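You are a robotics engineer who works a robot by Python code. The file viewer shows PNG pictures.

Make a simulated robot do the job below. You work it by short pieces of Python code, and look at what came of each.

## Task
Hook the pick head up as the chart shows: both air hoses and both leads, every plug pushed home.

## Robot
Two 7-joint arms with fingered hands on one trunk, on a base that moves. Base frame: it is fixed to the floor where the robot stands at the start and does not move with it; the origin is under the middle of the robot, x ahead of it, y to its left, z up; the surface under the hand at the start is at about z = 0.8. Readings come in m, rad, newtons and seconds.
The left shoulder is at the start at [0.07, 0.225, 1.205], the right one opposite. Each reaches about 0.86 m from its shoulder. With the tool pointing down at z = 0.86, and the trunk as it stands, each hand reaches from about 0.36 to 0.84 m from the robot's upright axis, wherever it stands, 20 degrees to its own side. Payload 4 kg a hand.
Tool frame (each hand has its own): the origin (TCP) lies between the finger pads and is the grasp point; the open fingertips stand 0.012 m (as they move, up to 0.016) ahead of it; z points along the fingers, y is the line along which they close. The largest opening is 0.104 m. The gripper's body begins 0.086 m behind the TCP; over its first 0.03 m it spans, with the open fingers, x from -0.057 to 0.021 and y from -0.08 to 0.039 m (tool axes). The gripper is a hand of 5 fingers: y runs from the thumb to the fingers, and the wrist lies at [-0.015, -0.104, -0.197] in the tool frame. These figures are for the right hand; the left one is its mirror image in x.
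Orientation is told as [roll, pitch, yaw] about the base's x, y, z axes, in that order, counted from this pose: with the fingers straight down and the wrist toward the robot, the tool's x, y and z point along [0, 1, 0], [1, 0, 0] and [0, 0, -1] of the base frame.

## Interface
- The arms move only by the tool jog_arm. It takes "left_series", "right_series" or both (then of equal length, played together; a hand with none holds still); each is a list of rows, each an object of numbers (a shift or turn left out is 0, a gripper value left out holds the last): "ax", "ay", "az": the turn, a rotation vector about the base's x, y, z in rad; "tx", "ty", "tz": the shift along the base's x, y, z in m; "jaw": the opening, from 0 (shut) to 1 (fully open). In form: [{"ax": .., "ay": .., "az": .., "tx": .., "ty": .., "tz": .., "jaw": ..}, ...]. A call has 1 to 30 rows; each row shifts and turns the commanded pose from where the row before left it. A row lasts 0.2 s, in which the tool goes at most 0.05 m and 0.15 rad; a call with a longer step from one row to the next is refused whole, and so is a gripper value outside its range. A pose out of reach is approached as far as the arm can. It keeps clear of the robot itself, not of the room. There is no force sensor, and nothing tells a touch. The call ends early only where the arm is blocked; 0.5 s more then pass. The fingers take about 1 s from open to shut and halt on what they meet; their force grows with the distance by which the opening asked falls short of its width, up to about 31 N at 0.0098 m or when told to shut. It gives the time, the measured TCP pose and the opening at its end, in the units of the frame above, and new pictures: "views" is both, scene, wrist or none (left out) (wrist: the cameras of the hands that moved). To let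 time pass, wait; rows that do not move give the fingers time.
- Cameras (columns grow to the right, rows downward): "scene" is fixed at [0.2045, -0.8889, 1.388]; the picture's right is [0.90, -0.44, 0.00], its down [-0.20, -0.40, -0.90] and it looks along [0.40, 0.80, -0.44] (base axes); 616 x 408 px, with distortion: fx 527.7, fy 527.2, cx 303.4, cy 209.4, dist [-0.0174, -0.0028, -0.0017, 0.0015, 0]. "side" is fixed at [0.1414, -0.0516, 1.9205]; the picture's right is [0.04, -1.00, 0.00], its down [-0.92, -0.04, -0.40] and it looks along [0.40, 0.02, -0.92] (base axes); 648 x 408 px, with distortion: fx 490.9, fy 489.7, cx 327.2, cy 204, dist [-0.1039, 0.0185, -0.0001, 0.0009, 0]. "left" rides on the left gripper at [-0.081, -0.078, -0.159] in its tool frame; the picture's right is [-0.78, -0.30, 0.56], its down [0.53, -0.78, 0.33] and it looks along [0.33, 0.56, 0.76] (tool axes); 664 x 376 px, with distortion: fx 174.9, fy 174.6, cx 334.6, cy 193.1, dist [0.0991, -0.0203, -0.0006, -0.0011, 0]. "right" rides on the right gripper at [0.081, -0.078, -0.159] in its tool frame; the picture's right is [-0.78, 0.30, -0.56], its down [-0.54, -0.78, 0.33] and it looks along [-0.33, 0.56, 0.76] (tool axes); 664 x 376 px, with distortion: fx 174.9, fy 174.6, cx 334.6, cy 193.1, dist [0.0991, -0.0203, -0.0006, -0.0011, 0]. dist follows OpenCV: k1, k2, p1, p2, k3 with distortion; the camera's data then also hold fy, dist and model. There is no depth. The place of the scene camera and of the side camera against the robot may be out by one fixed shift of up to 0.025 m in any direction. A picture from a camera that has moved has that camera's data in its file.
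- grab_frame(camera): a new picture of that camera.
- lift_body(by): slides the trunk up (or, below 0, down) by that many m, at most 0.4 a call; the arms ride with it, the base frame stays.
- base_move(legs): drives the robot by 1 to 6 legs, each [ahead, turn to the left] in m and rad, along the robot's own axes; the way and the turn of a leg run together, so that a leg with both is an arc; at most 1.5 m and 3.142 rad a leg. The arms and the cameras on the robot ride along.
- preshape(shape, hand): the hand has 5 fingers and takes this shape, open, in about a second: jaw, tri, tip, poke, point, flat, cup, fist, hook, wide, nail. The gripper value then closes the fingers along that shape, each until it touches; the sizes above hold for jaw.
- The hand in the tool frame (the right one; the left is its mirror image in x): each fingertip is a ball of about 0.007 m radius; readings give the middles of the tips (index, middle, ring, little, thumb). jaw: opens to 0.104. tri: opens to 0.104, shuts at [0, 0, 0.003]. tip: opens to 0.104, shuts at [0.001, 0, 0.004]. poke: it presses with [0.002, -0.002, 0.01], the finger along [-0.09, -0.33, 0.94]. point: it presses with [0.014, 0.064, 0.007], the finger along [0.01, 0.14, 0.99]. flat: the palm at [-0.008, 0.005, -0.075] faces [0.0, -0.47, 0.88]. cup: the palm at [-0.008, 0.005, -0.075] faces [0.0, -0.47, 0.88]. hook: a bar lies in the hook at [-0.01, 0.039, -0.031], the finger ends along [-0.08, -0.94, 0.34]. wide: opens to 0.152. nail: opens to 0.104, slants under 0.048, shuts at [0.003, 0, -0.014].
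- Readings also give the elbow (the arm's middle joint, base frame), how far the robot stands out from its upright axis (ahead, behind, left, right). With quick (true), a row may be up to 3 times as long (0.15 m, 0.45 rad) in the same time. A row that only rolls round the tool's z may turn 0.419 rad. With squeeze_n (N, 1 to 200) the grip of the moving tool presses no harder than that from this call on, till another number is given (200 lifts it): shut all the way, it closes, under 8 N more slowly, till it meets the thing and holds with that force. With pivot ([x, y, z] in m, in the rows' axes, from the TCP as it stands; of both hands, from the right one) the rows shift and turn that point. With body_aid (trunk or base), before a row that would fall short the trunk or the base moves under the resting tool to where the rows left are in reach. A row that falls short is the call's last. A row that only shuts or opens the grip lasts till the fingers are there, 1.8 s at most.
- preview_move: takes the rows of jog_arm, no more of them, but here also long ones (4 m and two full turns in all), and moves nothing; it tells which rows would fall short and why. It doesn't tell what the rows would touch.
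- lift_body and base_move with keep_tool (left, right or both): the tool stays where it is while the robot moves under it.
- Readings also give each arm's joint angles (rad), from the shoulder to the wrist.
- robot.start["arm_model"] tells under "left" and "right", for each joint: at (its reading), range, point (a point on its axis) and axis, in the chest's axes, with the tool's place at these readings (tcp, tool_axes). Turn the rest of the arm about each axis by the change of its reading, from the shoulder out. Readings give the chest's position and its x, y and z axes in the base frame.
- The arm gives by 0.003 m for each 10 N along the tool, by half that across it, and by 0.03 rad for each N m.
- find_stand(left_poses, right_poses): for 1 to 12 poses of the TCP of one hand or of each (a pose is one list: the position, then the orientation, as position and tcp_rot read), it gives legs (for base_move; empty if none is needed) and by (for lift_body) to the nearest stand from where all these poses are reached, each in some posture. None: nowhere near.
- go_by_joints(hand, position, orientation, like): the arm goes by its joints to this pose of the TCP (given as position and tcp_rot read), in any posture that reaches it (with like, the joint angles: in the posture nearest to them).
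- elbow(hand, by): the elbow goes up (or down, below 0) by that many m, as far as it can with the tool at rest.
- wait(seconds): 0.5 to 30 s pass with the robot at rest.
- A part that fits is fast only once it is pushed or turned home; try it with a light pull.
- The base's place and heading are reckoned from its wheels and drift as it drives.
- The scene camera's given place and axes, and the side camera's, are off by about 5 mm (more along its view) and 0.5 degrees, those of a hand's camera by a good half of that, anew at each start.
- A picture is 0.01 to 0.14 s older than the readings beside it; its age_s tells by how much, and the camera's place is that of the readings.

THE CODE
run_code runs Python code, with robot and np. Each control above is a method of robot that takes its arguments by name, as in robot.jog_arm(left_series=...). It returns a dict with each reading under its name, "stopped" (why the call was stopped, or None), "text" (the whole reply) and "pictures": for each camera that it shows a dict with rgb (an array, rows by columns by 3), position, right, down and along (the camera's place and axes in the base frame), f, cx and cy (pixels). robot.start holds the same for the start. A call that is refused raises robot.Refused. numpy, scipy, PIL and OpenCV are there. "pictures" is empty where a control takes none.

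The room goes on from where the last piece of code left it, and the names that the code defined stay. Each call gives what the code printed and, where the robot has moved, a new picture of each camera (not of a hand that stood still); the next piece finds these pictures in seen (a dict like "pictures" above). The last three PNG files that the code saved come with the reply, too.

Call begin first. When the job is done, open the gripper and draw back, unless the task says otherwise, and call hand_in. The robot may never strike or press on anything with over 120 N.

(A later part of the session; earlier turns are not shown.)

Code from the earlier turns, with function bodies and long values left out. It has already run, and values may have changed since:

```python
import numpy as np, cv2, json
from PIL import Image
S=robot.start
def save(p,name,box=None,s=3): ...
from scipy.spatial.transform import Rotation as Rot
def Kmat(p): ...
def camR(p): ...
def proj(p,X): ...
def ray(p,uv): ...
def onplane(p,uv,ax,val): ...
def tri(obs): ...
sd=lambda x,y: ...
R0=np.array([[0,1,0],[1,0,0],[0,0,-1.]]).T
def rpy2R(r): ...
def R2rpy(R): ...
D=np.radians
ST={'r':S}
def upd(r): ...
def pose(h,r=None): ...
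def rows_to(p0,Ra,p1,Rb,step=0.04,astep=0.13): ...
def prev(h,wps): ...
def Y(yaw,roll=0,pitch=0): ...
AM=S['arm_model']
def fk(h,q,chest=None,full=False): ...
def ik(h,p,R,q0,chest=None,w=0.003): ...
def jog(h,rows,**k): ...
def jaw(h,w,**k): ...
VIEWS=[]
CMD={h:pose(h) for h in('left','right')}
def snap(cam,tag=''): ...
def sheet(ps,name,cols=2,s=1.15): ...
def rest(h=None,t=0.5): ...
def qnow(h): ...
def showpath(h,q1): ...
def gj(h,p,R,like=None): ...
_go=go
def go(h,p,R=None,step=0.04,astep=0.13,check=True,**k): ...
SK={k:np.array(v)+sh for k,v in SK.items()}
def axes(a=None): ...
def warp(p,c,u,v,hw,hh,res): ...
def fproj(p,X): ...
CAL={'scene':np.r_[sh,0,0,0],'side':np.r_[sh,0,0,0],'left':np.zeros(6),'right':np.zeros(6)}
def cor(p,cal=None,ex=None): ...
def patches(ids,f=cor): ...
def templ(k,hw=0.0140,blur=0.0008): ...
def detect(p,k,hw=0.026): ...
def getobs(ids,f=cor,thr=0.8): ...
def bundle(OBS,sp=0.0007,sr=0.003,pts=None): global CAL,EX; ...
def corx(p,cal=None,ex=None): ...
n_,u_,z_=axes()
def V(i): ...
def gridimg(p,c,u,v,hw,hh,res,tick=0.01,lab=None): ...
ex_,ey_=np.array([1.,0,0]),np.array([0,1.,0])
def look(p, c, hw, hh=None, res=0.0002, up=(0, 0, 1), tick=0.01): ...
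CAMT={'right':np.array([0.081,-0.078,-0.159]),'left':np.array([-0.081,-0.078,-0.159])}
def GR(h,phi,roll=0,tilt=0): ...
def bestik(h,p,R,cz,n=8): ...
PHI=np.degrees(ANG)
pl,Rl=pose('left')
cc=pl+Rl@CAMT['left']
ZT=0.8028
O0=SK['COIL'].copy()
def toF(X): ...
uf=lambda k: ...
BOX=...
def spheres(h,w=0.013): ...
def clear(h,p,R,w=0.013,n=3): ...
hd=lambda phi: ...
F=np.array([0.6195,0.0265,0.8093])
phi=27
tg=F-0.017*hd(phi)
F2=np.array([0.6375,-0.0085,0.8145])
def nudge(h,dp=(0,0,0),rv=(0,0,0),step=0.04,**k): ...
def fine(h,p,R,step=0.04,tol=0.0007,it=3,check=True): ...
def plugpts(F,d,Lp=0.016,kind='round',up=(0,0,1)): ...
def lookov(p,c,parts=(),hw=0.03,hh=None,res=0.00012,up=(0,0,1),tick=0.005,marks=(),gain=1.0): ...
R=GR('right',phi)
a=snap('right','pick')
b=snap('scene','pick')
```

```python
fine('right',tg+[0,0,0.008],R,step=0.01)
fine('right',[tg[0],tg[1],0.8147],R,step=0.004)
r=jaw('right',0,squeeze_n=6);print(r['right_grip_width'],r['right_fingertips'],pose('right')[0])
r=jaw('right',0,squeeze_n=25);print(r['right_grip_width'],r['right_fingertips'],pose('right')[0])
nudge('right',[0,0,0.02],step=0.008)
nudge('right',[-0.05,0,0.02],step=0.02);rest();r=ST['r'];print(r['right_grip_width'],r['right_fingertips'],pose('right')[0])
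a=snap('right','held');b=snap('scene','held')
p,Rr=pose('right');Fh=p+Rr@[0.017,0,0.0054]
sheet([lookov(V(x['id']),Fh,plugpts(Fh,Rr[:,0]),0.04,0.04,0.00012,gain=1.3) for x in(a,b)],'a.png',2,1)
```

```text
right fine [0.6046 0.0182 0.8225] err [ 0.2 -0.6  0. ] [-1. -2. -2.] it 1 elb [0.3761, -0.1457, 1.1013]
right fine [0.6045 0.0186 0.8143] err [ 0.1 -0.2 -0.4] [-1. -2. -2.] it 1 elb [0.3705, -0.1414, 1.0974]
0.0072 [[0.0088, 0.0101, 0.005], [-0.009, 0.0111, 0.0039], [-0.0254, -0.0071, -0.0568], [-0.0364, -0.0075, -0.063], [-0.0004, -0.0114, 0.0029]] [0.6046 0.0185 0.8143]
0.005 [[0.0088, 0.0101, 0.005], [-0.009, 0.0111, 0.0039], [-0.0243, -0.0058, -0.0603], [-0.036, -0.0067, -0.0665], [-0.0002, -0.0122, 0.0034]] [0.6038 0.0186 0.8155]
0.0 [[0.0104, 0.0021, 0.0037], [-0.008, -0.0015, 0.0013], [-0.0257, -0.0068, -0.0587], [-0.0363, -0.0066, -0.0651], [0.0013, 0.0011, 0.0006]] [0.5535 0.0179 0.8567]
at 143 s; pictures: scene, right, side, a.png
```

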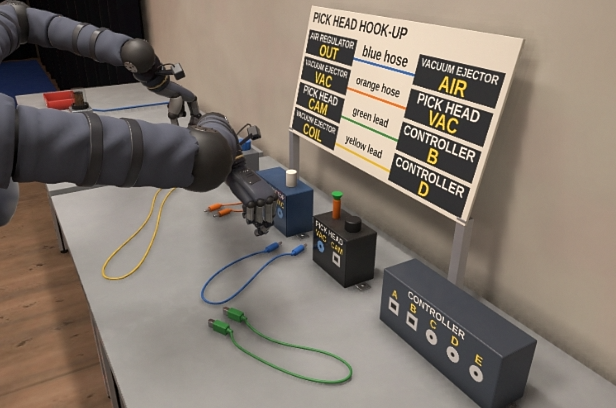

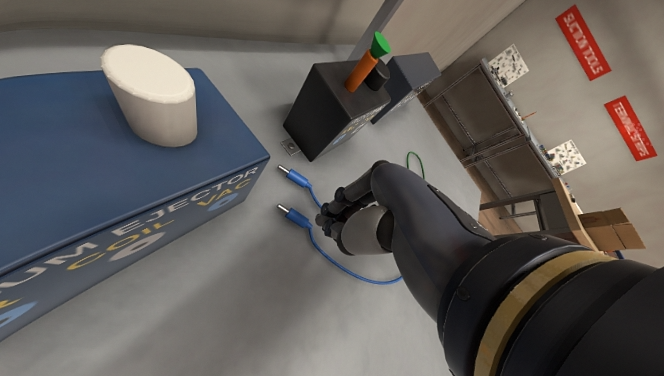

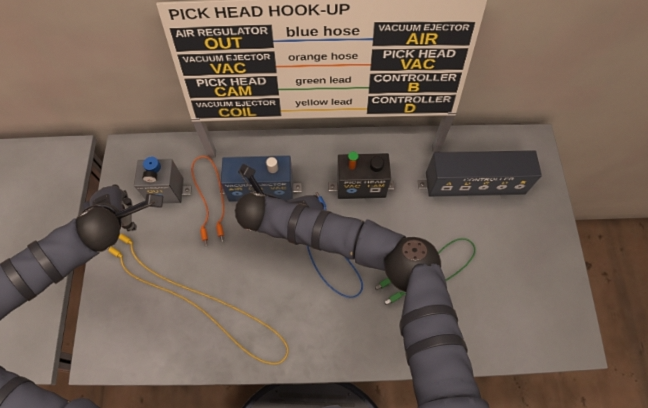

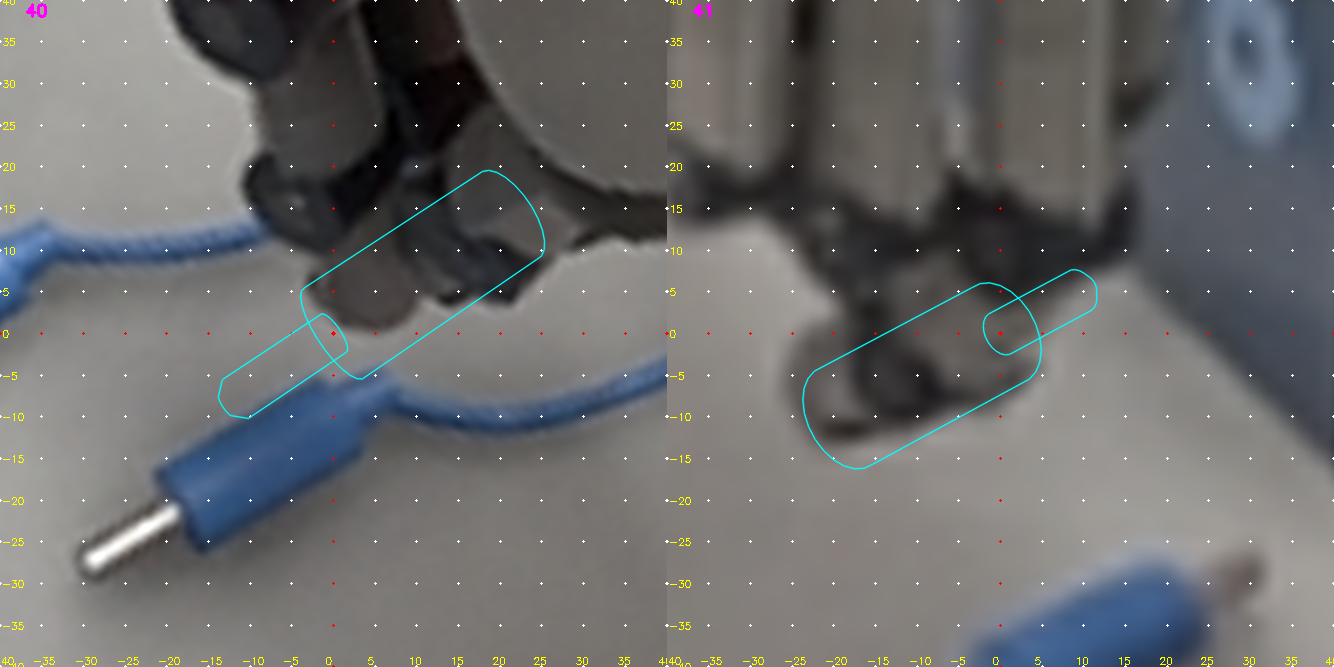

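```python
jaw('right',0.026,squeeze_n=200)
Image.fromarray(gridimg(V(a['id']),[0.60,0.006,0.8091],-ey_,ex_,0.06,0.05,0.00015)).save('a.png')
R=GR('right',10)
fine('right',[0.53,0.09,0.84],R,step=0.03)
fine('right',[0.53,0.09,0.818],R,step=0.01)
for i in range(10):
    nudge('right',[0,0,-0.001]);r=ST['r'];ft=np.array(r['right_fingertips'])
    print(round(CMD['right'][0][2],4),pose('right')[0],np.degrees(R2rpy(pose('right')[1])).round(1),ft[[0,1,4],2],ft[[0,1,4],1])
    if pose('right')[0][2]-CMD['right'][0][2]>0.003:break
nudge('right',[0,0,0.04],step=0.02)
```

```text
right hand would fall short: row 3 (row 3: the arm would meet the robot's body; short by 0.012 m and 0.052 rad; the last pose is in reach with the trunk moved by -0.15 m; with body_aid the robot looks for a place from which the rows are in reach)
right fingertips at the last pose, as now bent (base frame): [[0.543, 0.071, 0.837], [0.525, 0.068, 0.837], [0.504, 0.092, 0.897], [0.493, 0.091, 0.903], [0.526, 0.11, 0.838]]
Traceback (most recent call last):
  File "code28", line 5, in <module>
    fine('right',[0.53,0.09,0.84],R,step=0.03)
    ~~~~^^^^^^^^^^^^^^^^^^^^^^^^^^^^^^^^^^^^^^
  File "code26", line 5, in fine
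    p=np.array(p,float);go(h,p,R,step,quiet=True,check=check)
                        ~~^^^^^^^^^^^^^^^^^^^^^^^^^^^^^^^^^^^
  File "code14", line 13, in go
    if 'every row is in reach' not in t: print(t); raise RuntimeError('preview says short')
                                                   ^^^^^^^^^^^^^^^^^^^^^^^^^^^^^^^^^^^^^^^^
RuntimeError: preview says short
at 144 s; pictures: scene, right, side, a.png
```

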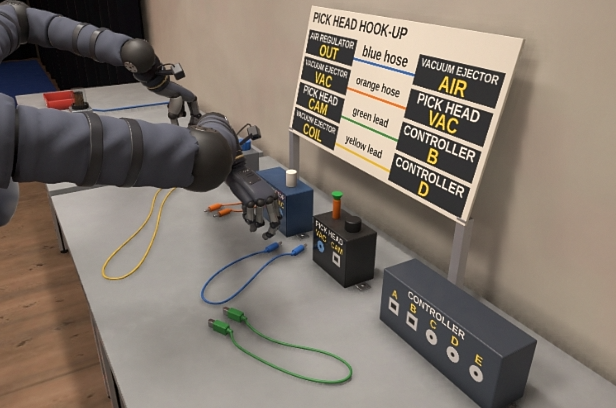

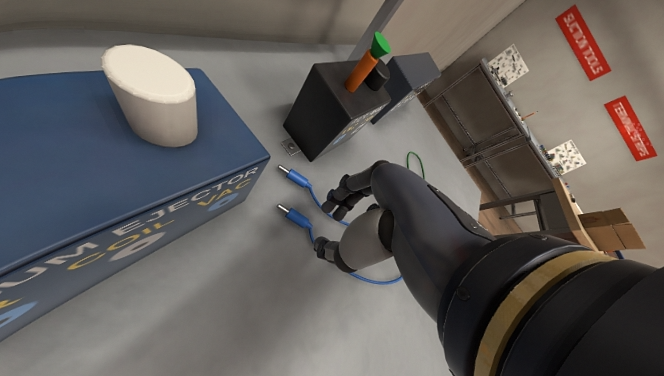

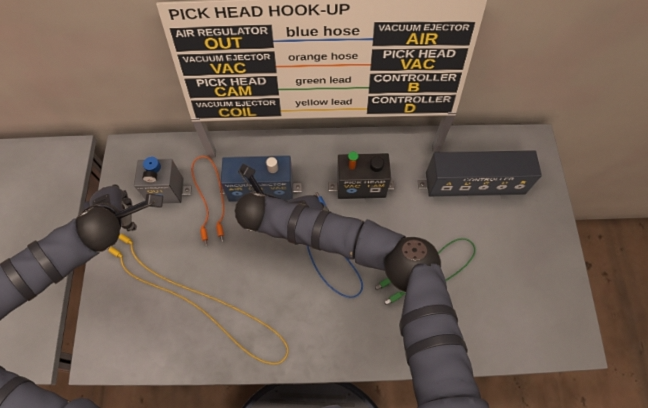

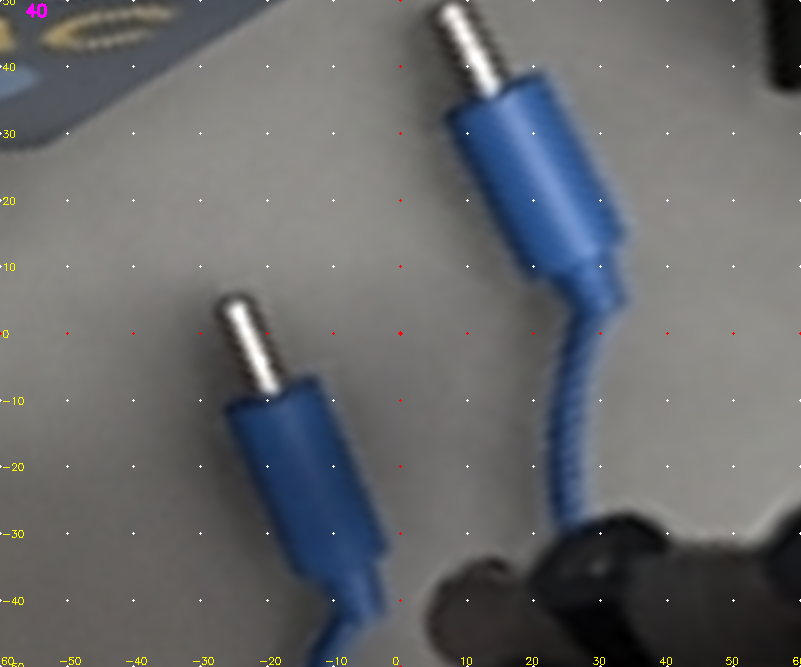

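```python
F=np.array([0.591,0.025,0.8091]);phi=22;R=GR('right',phi)
tg=F-0.0155*hd(phi)
fine('right',[tg[0],tg[1],0.845],R,step=0.03)
fine('right',[tg[0],tg[1],0.817],R,step=0.01)
for i in range(10):
    nudge('right',[0,0,-0.001]);r=ST['r'];ft=np.array(r['right_fingertips'])
    print(round(CMD['right'][0][2],4),pose('right')[0],np.degrees(R2rpy(pose('right')[1])).round(1),ft[[0,1,4],2],ft[[0,1,4],1])
    if pose('right')[0][2]-CMD['right'][0][2]>0.0025:break
rest();a=snap('right','pick');b=snap('scene','pick')
sheet([lookov(V(x['id']),F,plugpts(F,hd(phi)),0.04,0.04,0.00012,gain=1.3) for x in(a,b)],'a.png',2,1)
```

```text
right fine [0.5766 0.0185 0.8439] err [-0.  -0.7 -1.1] [ 4.  8. -3.] it 2 elb [0.38, -0.1576, 1.1048]
right fine [0.5775 0.0173 0.8138] err [ 0.9 -1.9 -3.2] [ 4. -5.  4.] it 2 elb [0.3733, -0.1528, 1.0864]
0.816 [0.5777 0.0177 0.814 ] [  0.3   0.1 -67.8] [0.0039 0.0038 0.0033] [ 0.0201  0.0202 -0.0214]
0.815 [0.5764 0.0199 0.8148] [  0.3   0.1 -67.8] [0.0039 0.0038 0.0033] [ 0.0201  0.0202 -0.0214]
0.814 [0.5772 0.0182 0.8135] [  0.3   0.1 -67.8] [0.0039 0.0038 0.0033] [ 0.0201  0.0202 -0.0214]
0.813 [0.5773 0.0202 0.8126] [  0.3   0.1 -67.8] [0.0039 0.0038 0.0033] [ 0.0201  0.0202 -0.0214]
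0.812 [0.577  0.0197 0.8121] [  0.3   0.1 -67.8] [0.0039 0.0038 0.0033] [ 0.0201  0.0202 -0.0214]
0.811 [0.5775 0.0197 0.8115] [  0.3   0.1 -67.8] [0.0039 0.0038 0.0033] [ 0.0201  0.0202 -0.0214]
0.81 [0.5775 0.0197 0.8114] [  0.4   0.1 -67.8] [0.0039 0.0038 0.0033] [ 0.0201  0.0202 -0.0214]
0.809 [0.5774 0.0194 0.8114] [  0.7   0.2 -67.8] [0.0039 0.0038 0.0033] [ 0.0201  0.0202 -0.0214]
0.808 [0.5762 0.0194 0.8115] [  0.7   0.3 -67.8] [0.0033 0.0032 0.0033] [ 0.0201  0.0204 -0.0214]
at 154 s; pictures: scene, right, side, a.png
```

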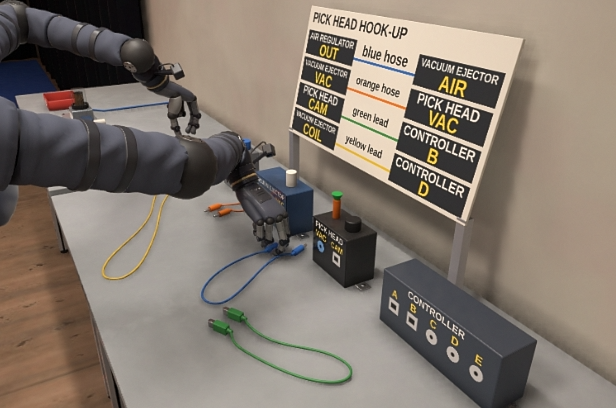

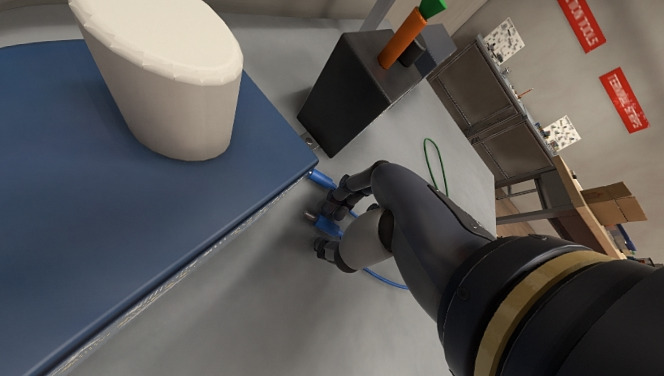

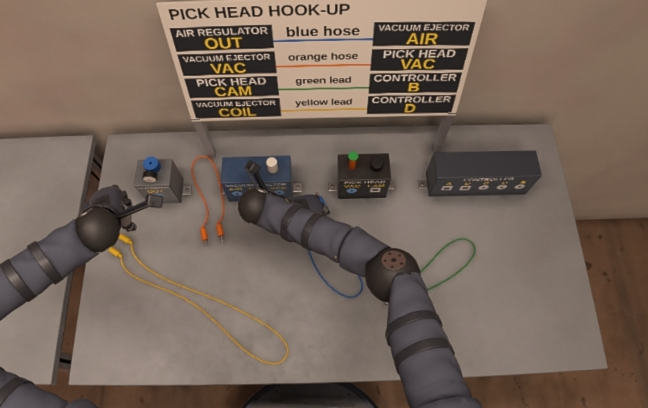

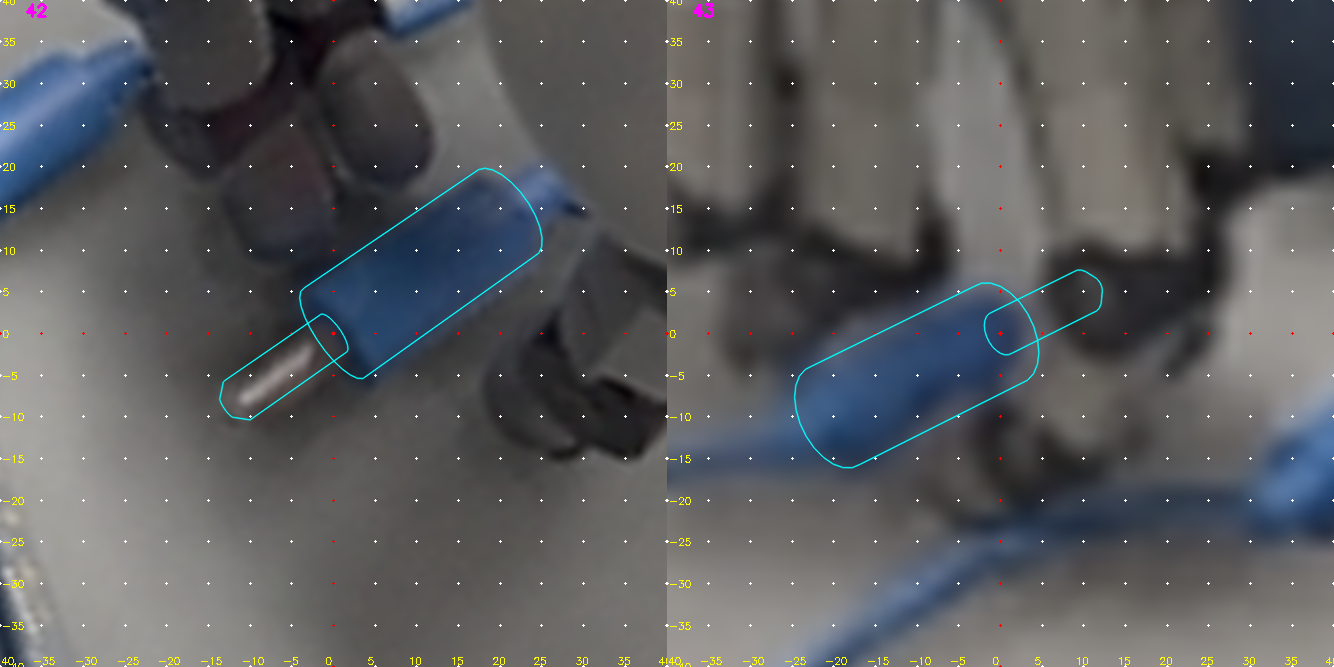

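```python
def st(h,tag=''):
    r=ST['r'];ft=np.array(r[h+'_fingertips'])[[0,1,4]]*1000
    print(tag,h,'w',r[h+'_grip_width'],'tips',ft.round(1).tolist(),'tcp',pose(h)[0],np.degrees(R2rpy(pose(h)[1])).round(1))
nudge('right',[0,0,0.002]);st('right')
jaw('right',0,squeeze_n=6);st('right')
jaw('right',0,squeeze_n=12);st('right')
nudge('right',[0,0,0.006],step=0.004);st('right')
nudge('right',[0,0,0.008],step=0.004);st('right')
rest();a=snap('right','held');b=snap('scene','held')
p,Rr=pose('right');Fh=p+Rr@[0.0155,0,0.0025]
sheet([lookov(V(x['id']),Fh,plugpts(Fh,Rr[:,0]),0.04,0.04,0.00012,gain=1.3) for x in(a,b)],'a.png',2,1)
```

```text
right w 0.0238 tips [[9.0, 19.7, 3.8], [-9.1, 19.8, 4.4], [0.3, -19.7, 3.7]] tcp [0.5767 0.0192 0.8124] [  0.2   0.4 -68. ]
 right w 0.0092 tips [[8.7, 13.6, 4.5], [-9.3, 12.4, 4.3], [0.1, -13.8, 4.2]] tcp [0.5765 0.0209 0.8143] [  0.2   0.6 -67.8]
 right w 0.0082 tips [[8.1, 11.3, 4.1], [-8.9, 10.6, 3.8], [0.1, -11.6, 3.7]] tcp [0.5766 0.0208 0.8138] [  0.2   0.6 -67.7]
 right w 0.0079 tips [[8.9, 11.3, 4.9], [-8.9, 10.6, 3.8], [0.1, -11.6, 3.7]] tcp [0.5781 0.0189 0.8142] [  0.    0.3 -67.8]
 right w 0.0079 tips [[8.9, 11.3, 4.9], [-8.9, 10.6, 3.8], [0.1, -11.6, 3.7]] tcp [0.5776 0.0188 0.823 ] [  0.    0.3 -67.8]
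at 158 s; pictures: scene, right, side, a.png
```

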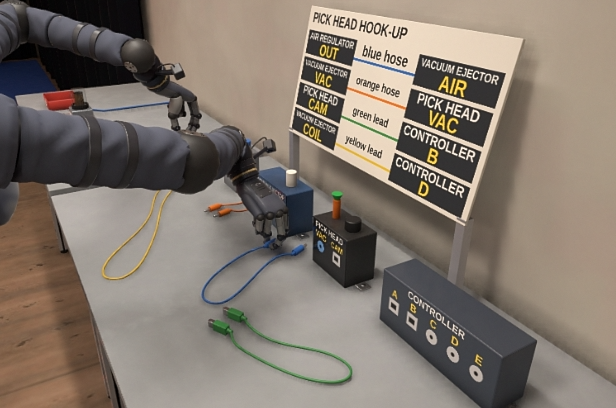

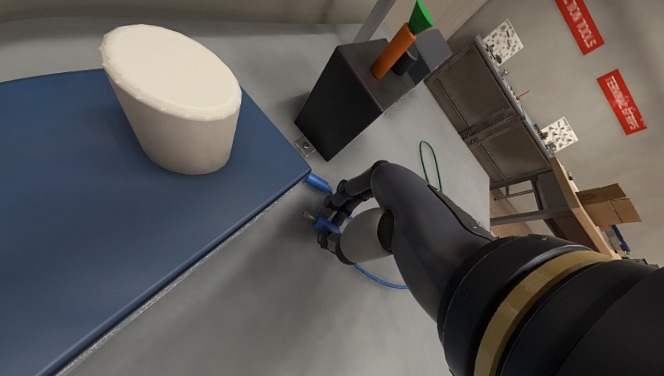

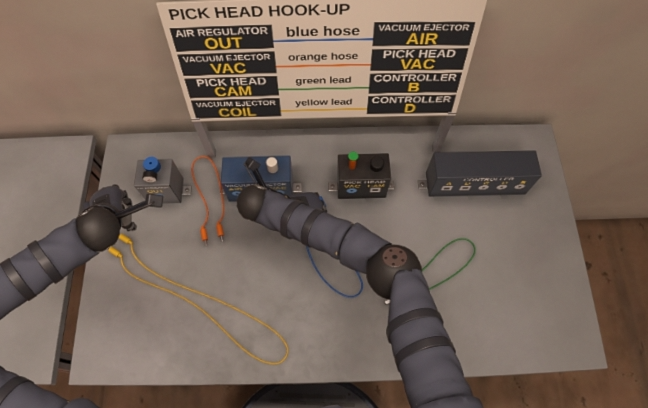

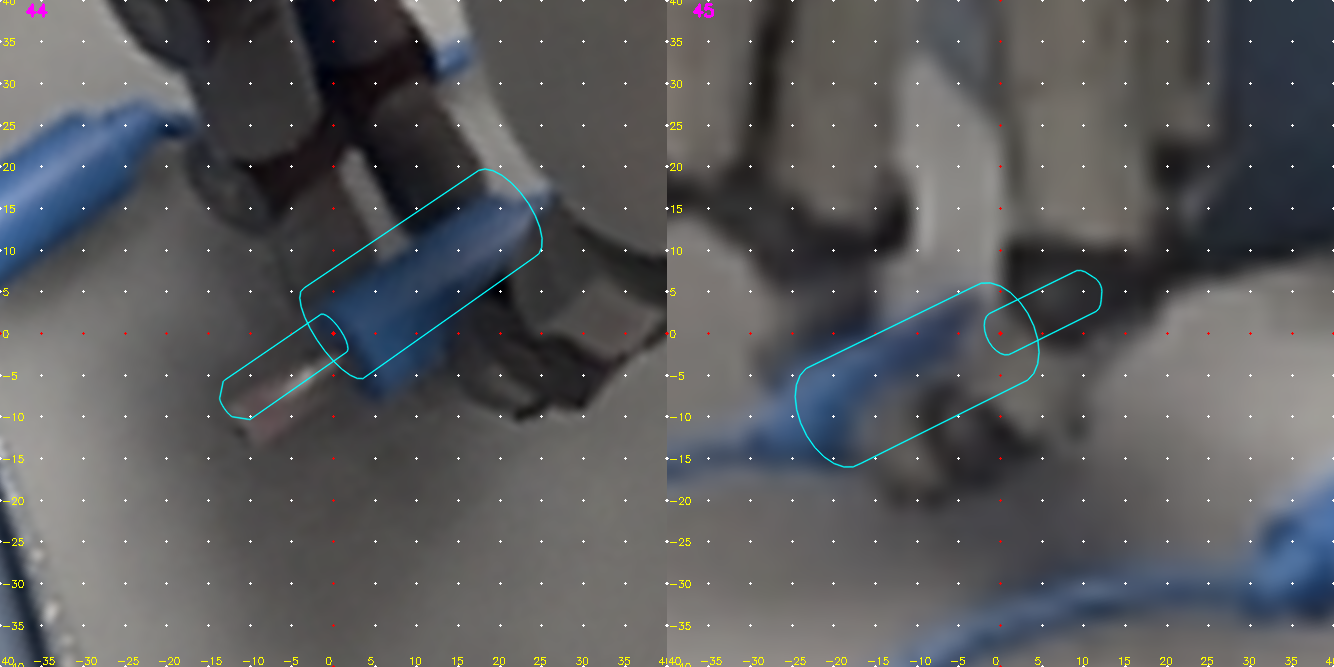

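```python
def ball(c,r=0.007):
    rng=np.random.default_rng(1);v=rng.normal(size=(600,3));return c+r*v/np.linalg.norm(v,axis=1)[:,None]
def tipsW(h,tcp,ft): return tcp[0]+np.array(ft)[[0,1,4]]@tcp[1].T
ims=[]
for i,ft in [(44,ST['r']['right_fingertips']),(3,S['right_fingertips']),(2,S['left_fingertips'])]:
    h=VIEWS[i]['cam'];tcp=VIEWS[i].get('tcp') or pose(h,S);Tp=tipsW(h,tcp,ft)
    for c in (Tp[0],Tp[2]):
        ims.append(lookov(cor(VIEWS[i]),c,[ball(t) for t in Tp],0.025,0.025,0.0001,gain=1.6))
sheet(ims[0::2]+ims[1::2],'a.png',3,1)
print(camR(VIEWS[3]).T@CAL['right'][:3],camR(VIEWS[2]).T@CAL['left'][:3])
```

```text
[ 0.0003 -0.0032  0.0036] [-0.0001  0.0003 -0.0018]
at 158 s; pictures: a.png
```

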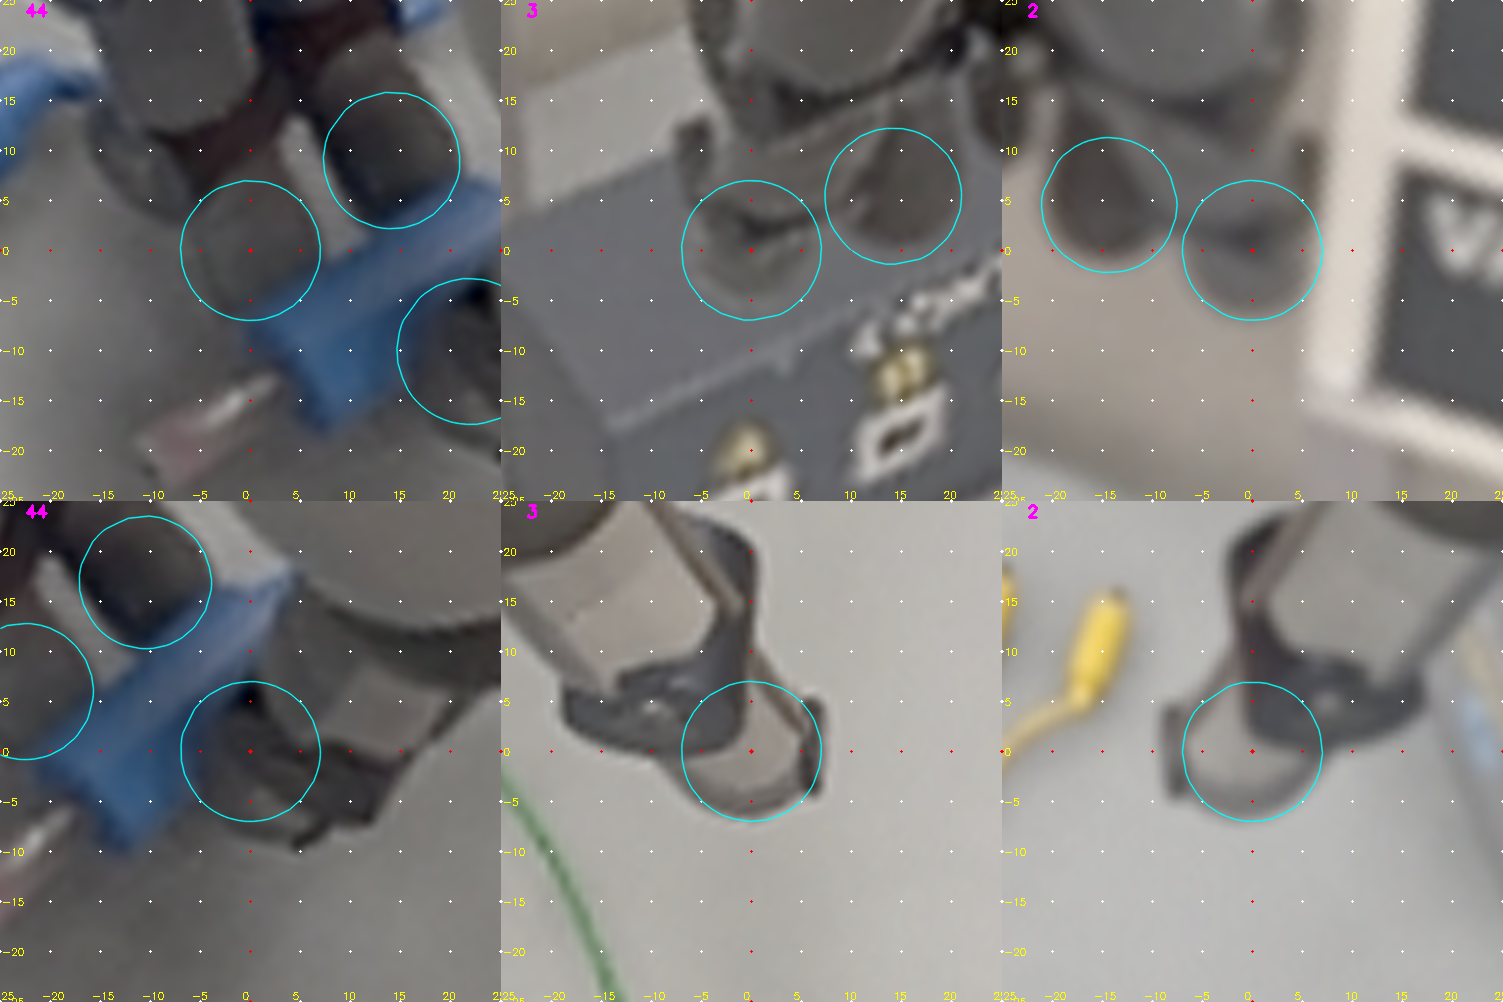

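```python
def ok(h,wps):
    t=prev(h,wps);return 'ok' if 'every row' in t else t.split('\n')[0][:170]
for x,y,ph in [(0.55,0.04,5),(0.53,0.03,0),(0.55,0.06,15),(0.52,0.0,-10),(0.56,0.08,22),(0.52,0.05,10)]:
    Rr=GR('right',ph);Rl=GR('left',ph)
    print(x,y,ph,'R',ok('right',[([x,y,0.83],Rr),([x,y,0.811],Rr)]))
    print('      L',ok('left',[([0.52,0.25,0.95],GR('left',0)),([x,y,0.9],Rl),([x,y,0.811],Rl)]))
    b=bestik('left',np.array([x,y,0.811]),Rl,1.2);print('     ',None if b is None else (round(b[0],2),b[1].round(2)))
```

```text
0.55 0.04 5 R ok
      L left hand would fall short: row 2, 3 (row 2: the arm would meet the other arm; short by 0.181 m and 0.07 rad; the last pose is in reach with the trunk moved by -0.3 m; wi
      (np.float64(0.24), array([ 1.4 , -0.11, -2.  ,  0.94,  1.42, -1.74,  2.76]))
0.53 0.03 0 R ok
      L left hand would fall short: row 2, 3 (row 2: the arm would meet the other arm; short by 0.188 m and 0.0 rad; the last pose is in reach with the trunk moved by 0.1 m; with
      (np.float64(0.21), array([ 1.41, -0.09, -2.01,  1.08,  1.4 , -1.73,  2.79]))
0.55 0.06 15 R ok
      L left hand would fall short: row 2, 3 (row 2: the arm would meet the other arm; short by 0.163 m and 0.209 rad; the last pose is in reach with the trunk moved by -0.3 m; w
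      (np.float64(0.15), array([ 1.41, -0.09, -2.04,  0.9 ,  1.54, -1.74,  2.85]))
0.52 0.0 -10 R ok
      L left hand would fall short: row 2, 3 (row 2: the arm would meet the other arm; short by 0.214 m and 0.157 rad; the last pose is in reach with the trunk moved by 0.1 m; wi
      (np.float64(0.27), array([ 1.39, -0.12, -1.98,  1.13,  1.3 , -1.74,  2.72]))
0.56 0.08 22 R right hand would fall short: row 2 (row 2: the arm would meet the robot's body; short by 0.02 m and 0.0 rad; the last pose is in reach with the trunk moved by -0.15 m; wi
      L left hand would fall short: row 2, 3 (row 2: the arm would meet the other arm; short by 0.146 m and 0.297 rad; the last pose is in reach with the trunk moved by -0.3 m; w
      (np.float64(0.14), array([ 1.41, -0.07, -2.05,  0.82,  1.6 , -1.74,  2.87]))
0.52 0.05 10 R ok
      L left hand would fall short: row 2, 3 (row 2: the arm would meet the other arm; short by 0.169 m and 0.14 rad; the last pose is in reach with the trunk moved by -0.3 m; wi
      (np.float64(0.07), array([ 1.45, -0.06, -2.06,  1.1 ,  1.54, -1.72,  2.93]))
at 158 s; pictures: scene, side
```

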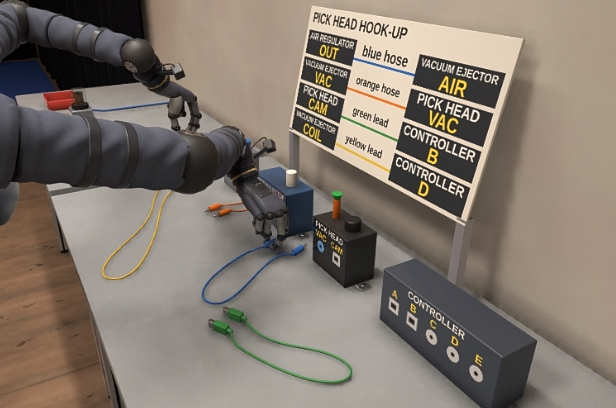

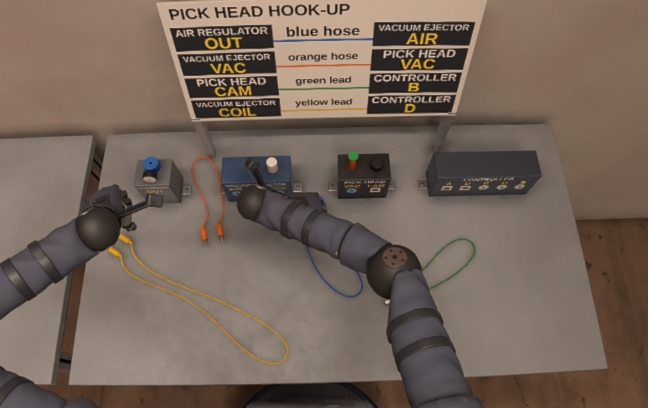

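```python
CAMR={}
for h,i in(('right',3),('left',2)): CAMR[h]=camR(VIEWS[i])@pose(h,S)[1]   # tool->cam
def armspheres(h,q=None,p=None,R=None):
    q=qnow(h) if q is None else q
    p_,R_,Pj=fk(h,q,full=True)
    nm,A=spheres(h,0.03);C=[np.c_[p_+A[:,:3]@R_.T,A[:,3]]]
    for a,b,r0,r1 in[(Pj[1],Pj[3],0.06,0.06),(Pj[3],Pj[5],0.06,0.045)]:
        t=np.linspace(0,1,7)[:,None];C.append(np.c_[a+(b-a)*t,r0+(r1-r0)*t])
    return np.vstack(C)
def envdist(C,r):
    Cf=toF(C.reshape(-1,3)).reshape(C.shape);d=np.full(C.shape[:-1],9.)
    for b,(lo,hi) in BOX.items():
        d=np.minimum(d,np.linalg.norm(np.maximum(0,np.maximum(np.array(lo)-Cf,Cf-np.array(hi))),axis=-1)-r)
    return d
def viewplan(h,X,az,el,daz=15,del_=10,dist=(0.09,0.3),other=None,N=60000,top=4,seed=0,marg=0.025,q0=None):
    """camera seen from X at azimuth az, elevation el (deg)"""
    rng=np.random.default_rng(seed);X=np.array(X,float);sg=1 if h=='right' else -1
    a=D(az+rng.uniform(-daz,daz,N));e=D(el+rng.uniform(-del_,del_,N));ds=rng.uniform(*dist,N)
    C=X+ds[:,None]*np.c_[np.cos(a)*np.cos(e),np.sin(a)*np.cos(e),np.sin(e)]
    E=np.c_[sg*rng.uniform(-60,50,N),rng.uniform(-65,10,N),sg*rng.uniform(-40,100,N)]
    R=Rot.from_euler('xyz',E,degrees=True).as_matrix()@R0
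    P=C-R@CAMT[h]
    xc=np.einsum('ij,nkj,nk->ni',CAMR[h],R,X-C);x=xc[:,0]/xc[:,2];y=xc[:,1]/xc[:,2];r2=x*x+y*y;g=1+0.0991*r2-0.0203*r2**2
    u=174.9*x*g+334.6;v=174.6*y*g+193.1
    m=(xc[:,2]>0)&(r2<2.2)&(v>55)&(v<320)&(((u>70)&(u<285)) if h=='right' else((u>385)&(u<595)))
    idx=np.where(m)[0];nm,A=spheres(h,0.02)
    Cs=P[idx,None]+np.einsum('nij,kj->nki',R[idx],A[:,:3])
    d=envdist(Cs,A[:,3]).min(1)
    O=armspheres('left' if h=='right' else 'right') if other is None else other
    d2=(np.linalg.norm(Cs[:,:,None]-O[None,None,:,:3],axis=-1)-A[None,:,3,None]-O[None,None,:,3]).min((1,2))
    idx=idx[(d>marg)&(d2>marg+0.01)]
    score=xc[idx,2]*np.sqrt(1+r2[idx])**0.5+0.0003*abs(E[idx,0])+0.0002*abs(E[idx,2]-sg*15)
    out=[];rg=np.array(AM[h]['range'])
    for i in idx[np.argsort(score)][:120]:
        q,er=ik(h,P[i],R[i],qnow(h) if q0 is None else q0,w=0.01)
        mg=np.minimum(q-rg[:,0],rg[:,1]-q).min()
        if er>0.004 or mg<0.12 or q[1]<-0.1 or q[3]<0.5:continue
        Aa=armspheres(h,q)
        if envdist(Aa[-14:,:3],Aa[-14:,3]).min()<0.04:continue
        if (np.linalg.norm(Aa[:,None,:3]-O[None,:,:3],axis=-1)-Aa[:,None,3]-O[None,:,3]).min()<marg+0.01:continue
        out.append((P[i],R[i],q));print(P[i],E[i].round(),'dist',ds[i].round(3),'az,el',np.degrees([a[i],e[i]]).round(),'uv',round(u[i]),round(v[i]),'q',q.round(2))
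        if len(out)>=top:break
    return out
def pathclear(h,wps,n=12,w=0.02):
    p0,Ra=CMD[h];nm,A=spheres(h,w);O=armspheres('left' if h=='right' else 'right');de=do=9
    for p1,Rb in wps:
        rv=Rot.from_matrix(Rb@Ra.T).as_rotvec()
        for s in np.linspace(0,1,n):
            C=p0+(np.array(p1)-p0)*s+A[:,:3]@(Rot.from_rotvec(rv*s).as_matrix()@Ra).T
            de=min(de,envdist(C,A[:,3]).min());do=min(do,(np.linalg.norm(C[:,None]-O[None,:,:3],axis=-1)-A[:,None,3]-O[None,:,3]).min())
        p0,Ra=np.array(p1),Rb
    return round(de,3),round(do,3)
go('right',[0.53,0.03,0.86],GR('right',22),step=0.02);st('right')
vp=viewplan('left',pose('right')[0],125,18,25,12)
```

```text
right at [0.5303 0.0291 0.8589] [  0.1   0.3 -67.8] err mm [ 0.3 -0.9 -1.1] mrad [5. 0. 4.] elb [0.3809, -0.1732, 1.0982] w 0.0079
 right w 0.0079 tips [[8.9, 11.3, 4.9], [-8.9, 10.6, 3.8], [0.1, -11.6, 3.7]] tcp [0.5303 0.0291 0.8589] [  0.1   0.3 -67.8]
[0.5778 0.1832 0.9096] [ 25. -62. -27.] dist 0.167 az,el [146.  12.] uv 576 125 q [ 1.42  0.66 -2.44  1.88 -0.81 -1.6   2.21]
[0.5673 0.1849 0.8678] [ -2. -51.  -1.] dist 0.17 az,el [149.  17.] uv 548 139 q [ 1.34  0.71 -2.32  1.91 -0.65 -1.47  2.33]
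[0.5768 0.1674 0.9165] [ 18. -65. -24.] dist 0.169 az,el [149.  14.] uv 558 173 q [ 1.41  0.65 -2.44  1.87 -0.86 -1.6   2.29]
[0.5679 0.2005 0.8667] [-14. -56.   8.] dist 0.184 az,el [143.  13.] uv 593 148 q [ 1.32  0.73 -2.37  1.85 -0.78 -1.51  2.53]
at 159 s; pictures: scene, right, side
```

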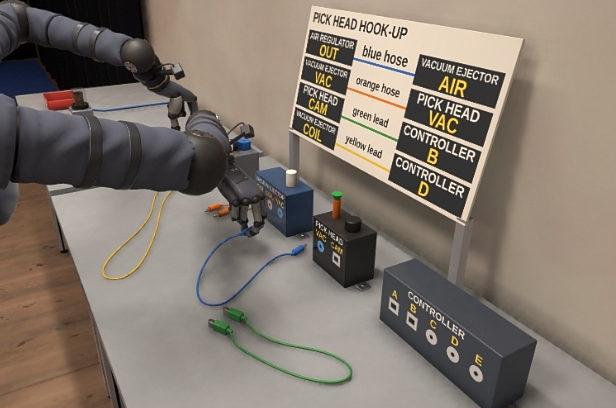

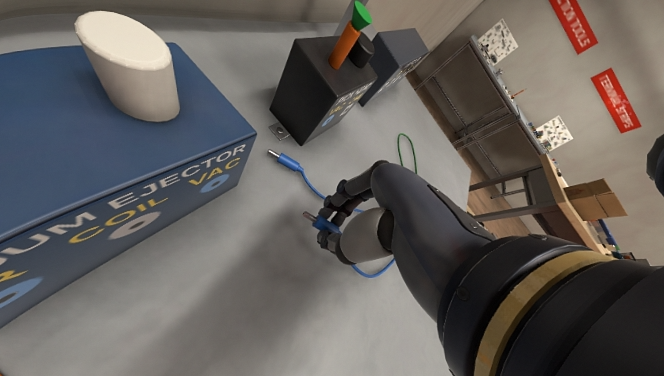

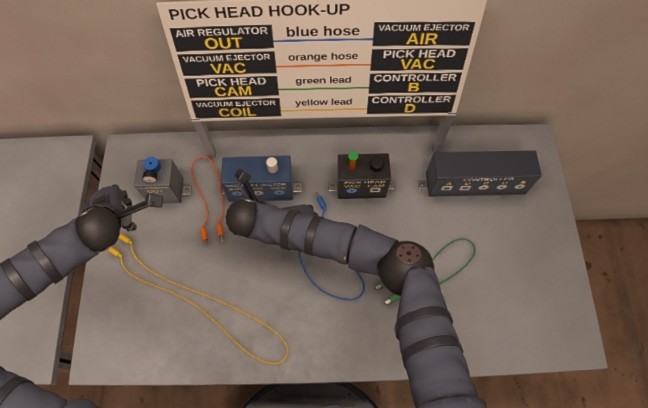

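```python
jaw('left',0.012)
W=[(np.array([0.54,0.34,0.91]),Y(0,0,-45)),(np.array([0.56,0.22,0.88]),Y(0,0,-48))]
print(pathclear('left',W),ok('left',W))
for p,R in W: go('left',p,R)
rest();a=snap('left','held');b=snap('right','held');c=snap('scene','held')
p,Rr=pose('right');Fh=p+Rr@[0.0155,0,0.007];Tp=tipsW('right',(p,Rr),ST['r']['right_fingertips'])
sheet([lookov(V(x['id']),p,plugpts(Fh,Rr[:,0])+[ball(t) for t in Tp],0.04,0.03,0.00011,gain=1.5) for x in(a,b,c)],'a.png',2,1)
```

```text
(np.float64(0.036), np.float64(0.08)) ok
left at [0.5401 0.3408 0.9098] [  0.  -44.8   0.1] err mm [ 0.1  0.8 -0.2] mrad [-0.  3.  1.] elb [0.1669, 0.5403, 1.1643] w 0.0117
left at [0.5593 0.2215 0.8794] [ -0.5 -47.9   0.3] err mm [-0.7  1.5 -0.6] mrad [-5.  2. -1.] elb [0.2717, 0.4713, 1.1226] w 0.0117
at 165 s; pictures: scene, left, side, a.png
```

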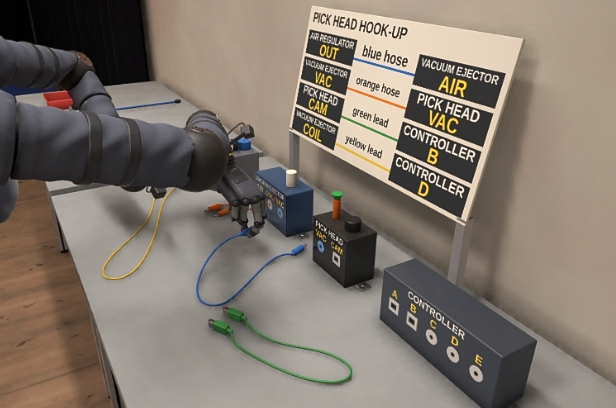

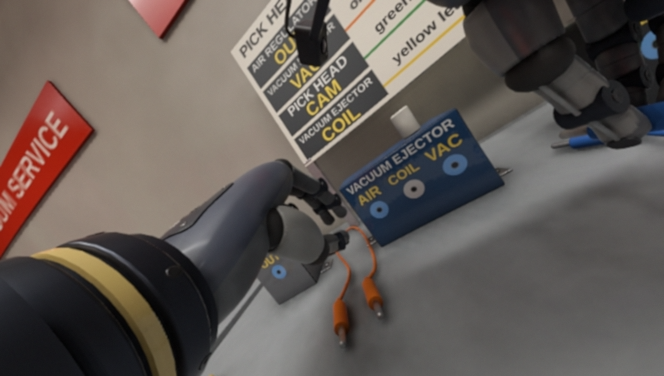

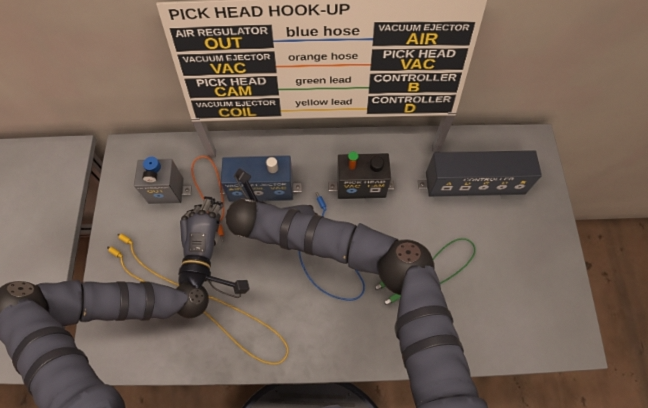

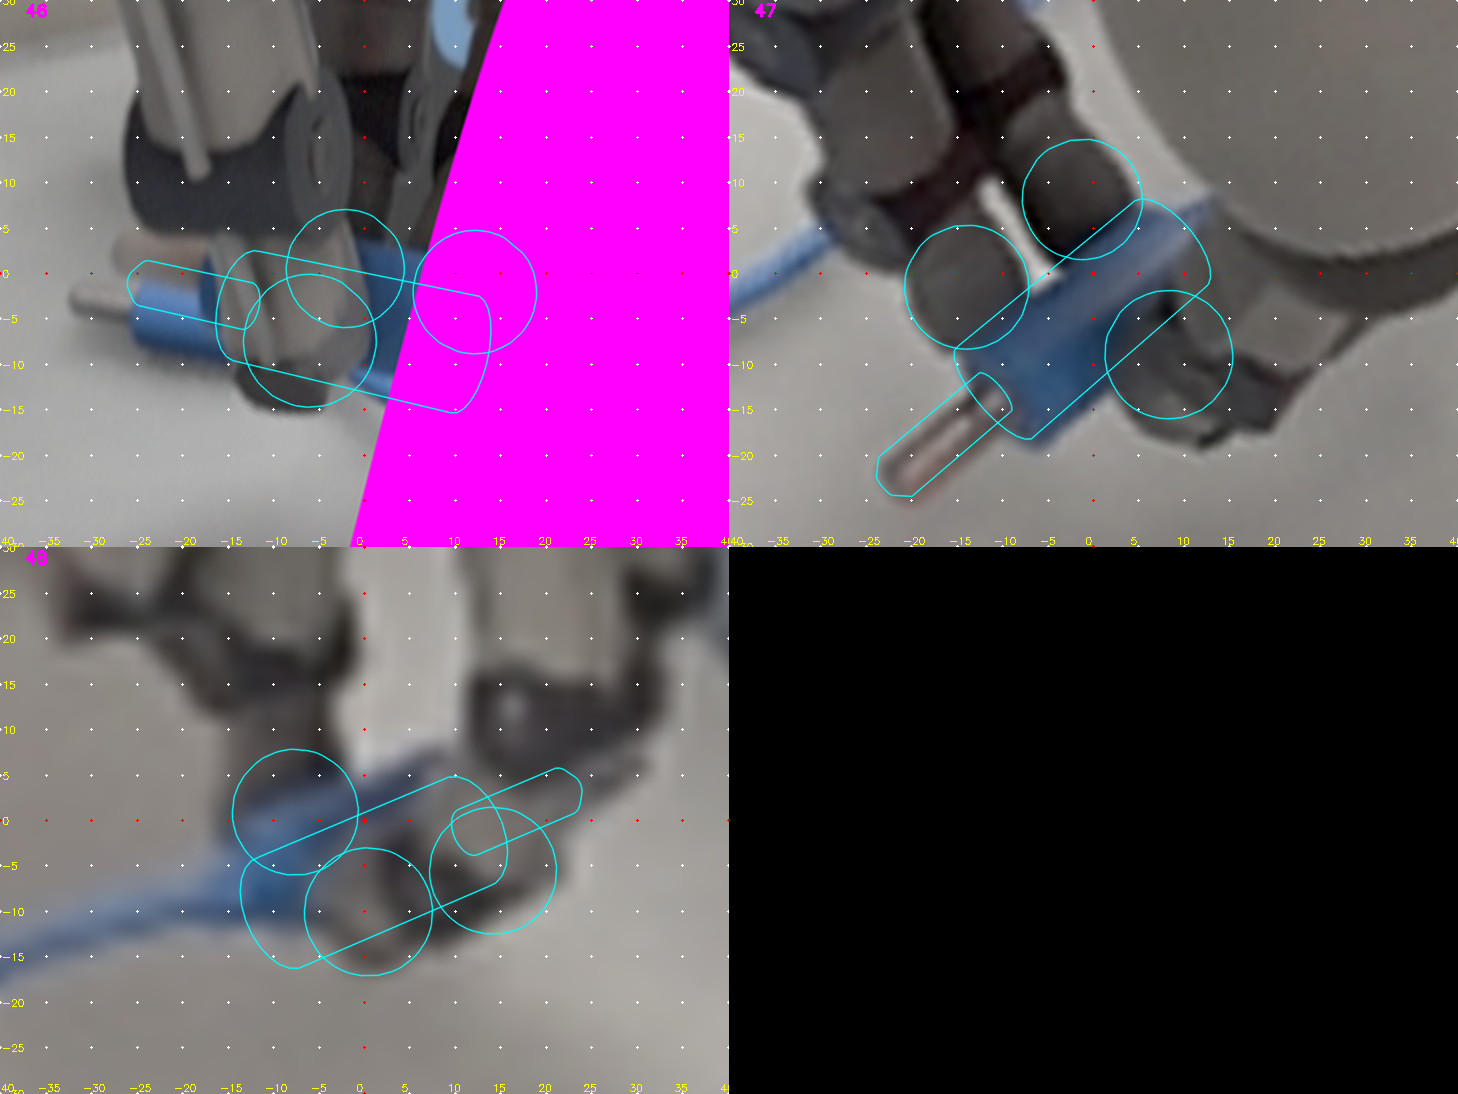

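```python
go('left',[0.54,0.30,0.90],Y(0,0,-42))
go('right',[0.54,0.04,0.835],GR('right',3),step=0.02)
go('right',[0.54,0.04,0.821],GR('right',3),step=0.01)
ims=[]
for sq in(12,20,31):
    jaw('right',0,squeeze_n=sq);rest(t=1.0);st('right',sq)
    b=snap('right','held');p,Rr=pose('right');Fh=p+Rr@[0.0155,-0.002,0.004]
    ims.append(lookov(V(b['id']),p,plugpts(Fh,Rr[:,0]),0.03,0.03,0.00012,gain=1.5))
sheet(ims,'a.png',3,1)
```

```text
left at [0.5403 0.3024 0.8976] [ -0.  -42.1   0.2] err mm [ 0.3  2.4 -2.4] mrad [ 0. -2.  3.] elb [0.2015, 0.5271, 1.1635] w 0.0117
right at [0.5409 0.0414 0.8347] [  0.1   0.  -87. ] err mm [ 0.9  1.4 -0.3] mrad [ 0. -1. -1.] elb [0.3642, -0.1152, 1.1006] w 0.0072
right at [0.54   0.0407 0.8219] [  0.1   0.1 -86.9] err mm [0.  0.7 0.9] mrad [ 2. -1.  1.] elb [0.3608, -0.1142, 1.0979] w 0.0072
12 right w 0.0072 tips [[8.9, 11.3, 4.9], [-8.6, 10.3, 4.1], [0.1, -11.6, 3.7]] tcp [0.5402 0.0407 0.8222] [  0.1   0.1 -86.9]
20 right w 0.0057 tips [[8.7, 10.8, 3.9], [-10.2, 9.6, 4.4], [0.1, -11.6, 3.7]] tcp [0.5401 0.0407 0.8222] [  0.1   0.1 -86.9]
31 right w 0.0039 tips [[7.2, 4.2, 1.5], [-9.8, 4.8, 1.9], [-2.4, 0.1, -0.4]] tcp [0.5403 0.039  0.8226] [  0.1   0.1 -86.9]
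at 172 s; pictures: scene, right, left, side, a.png
```

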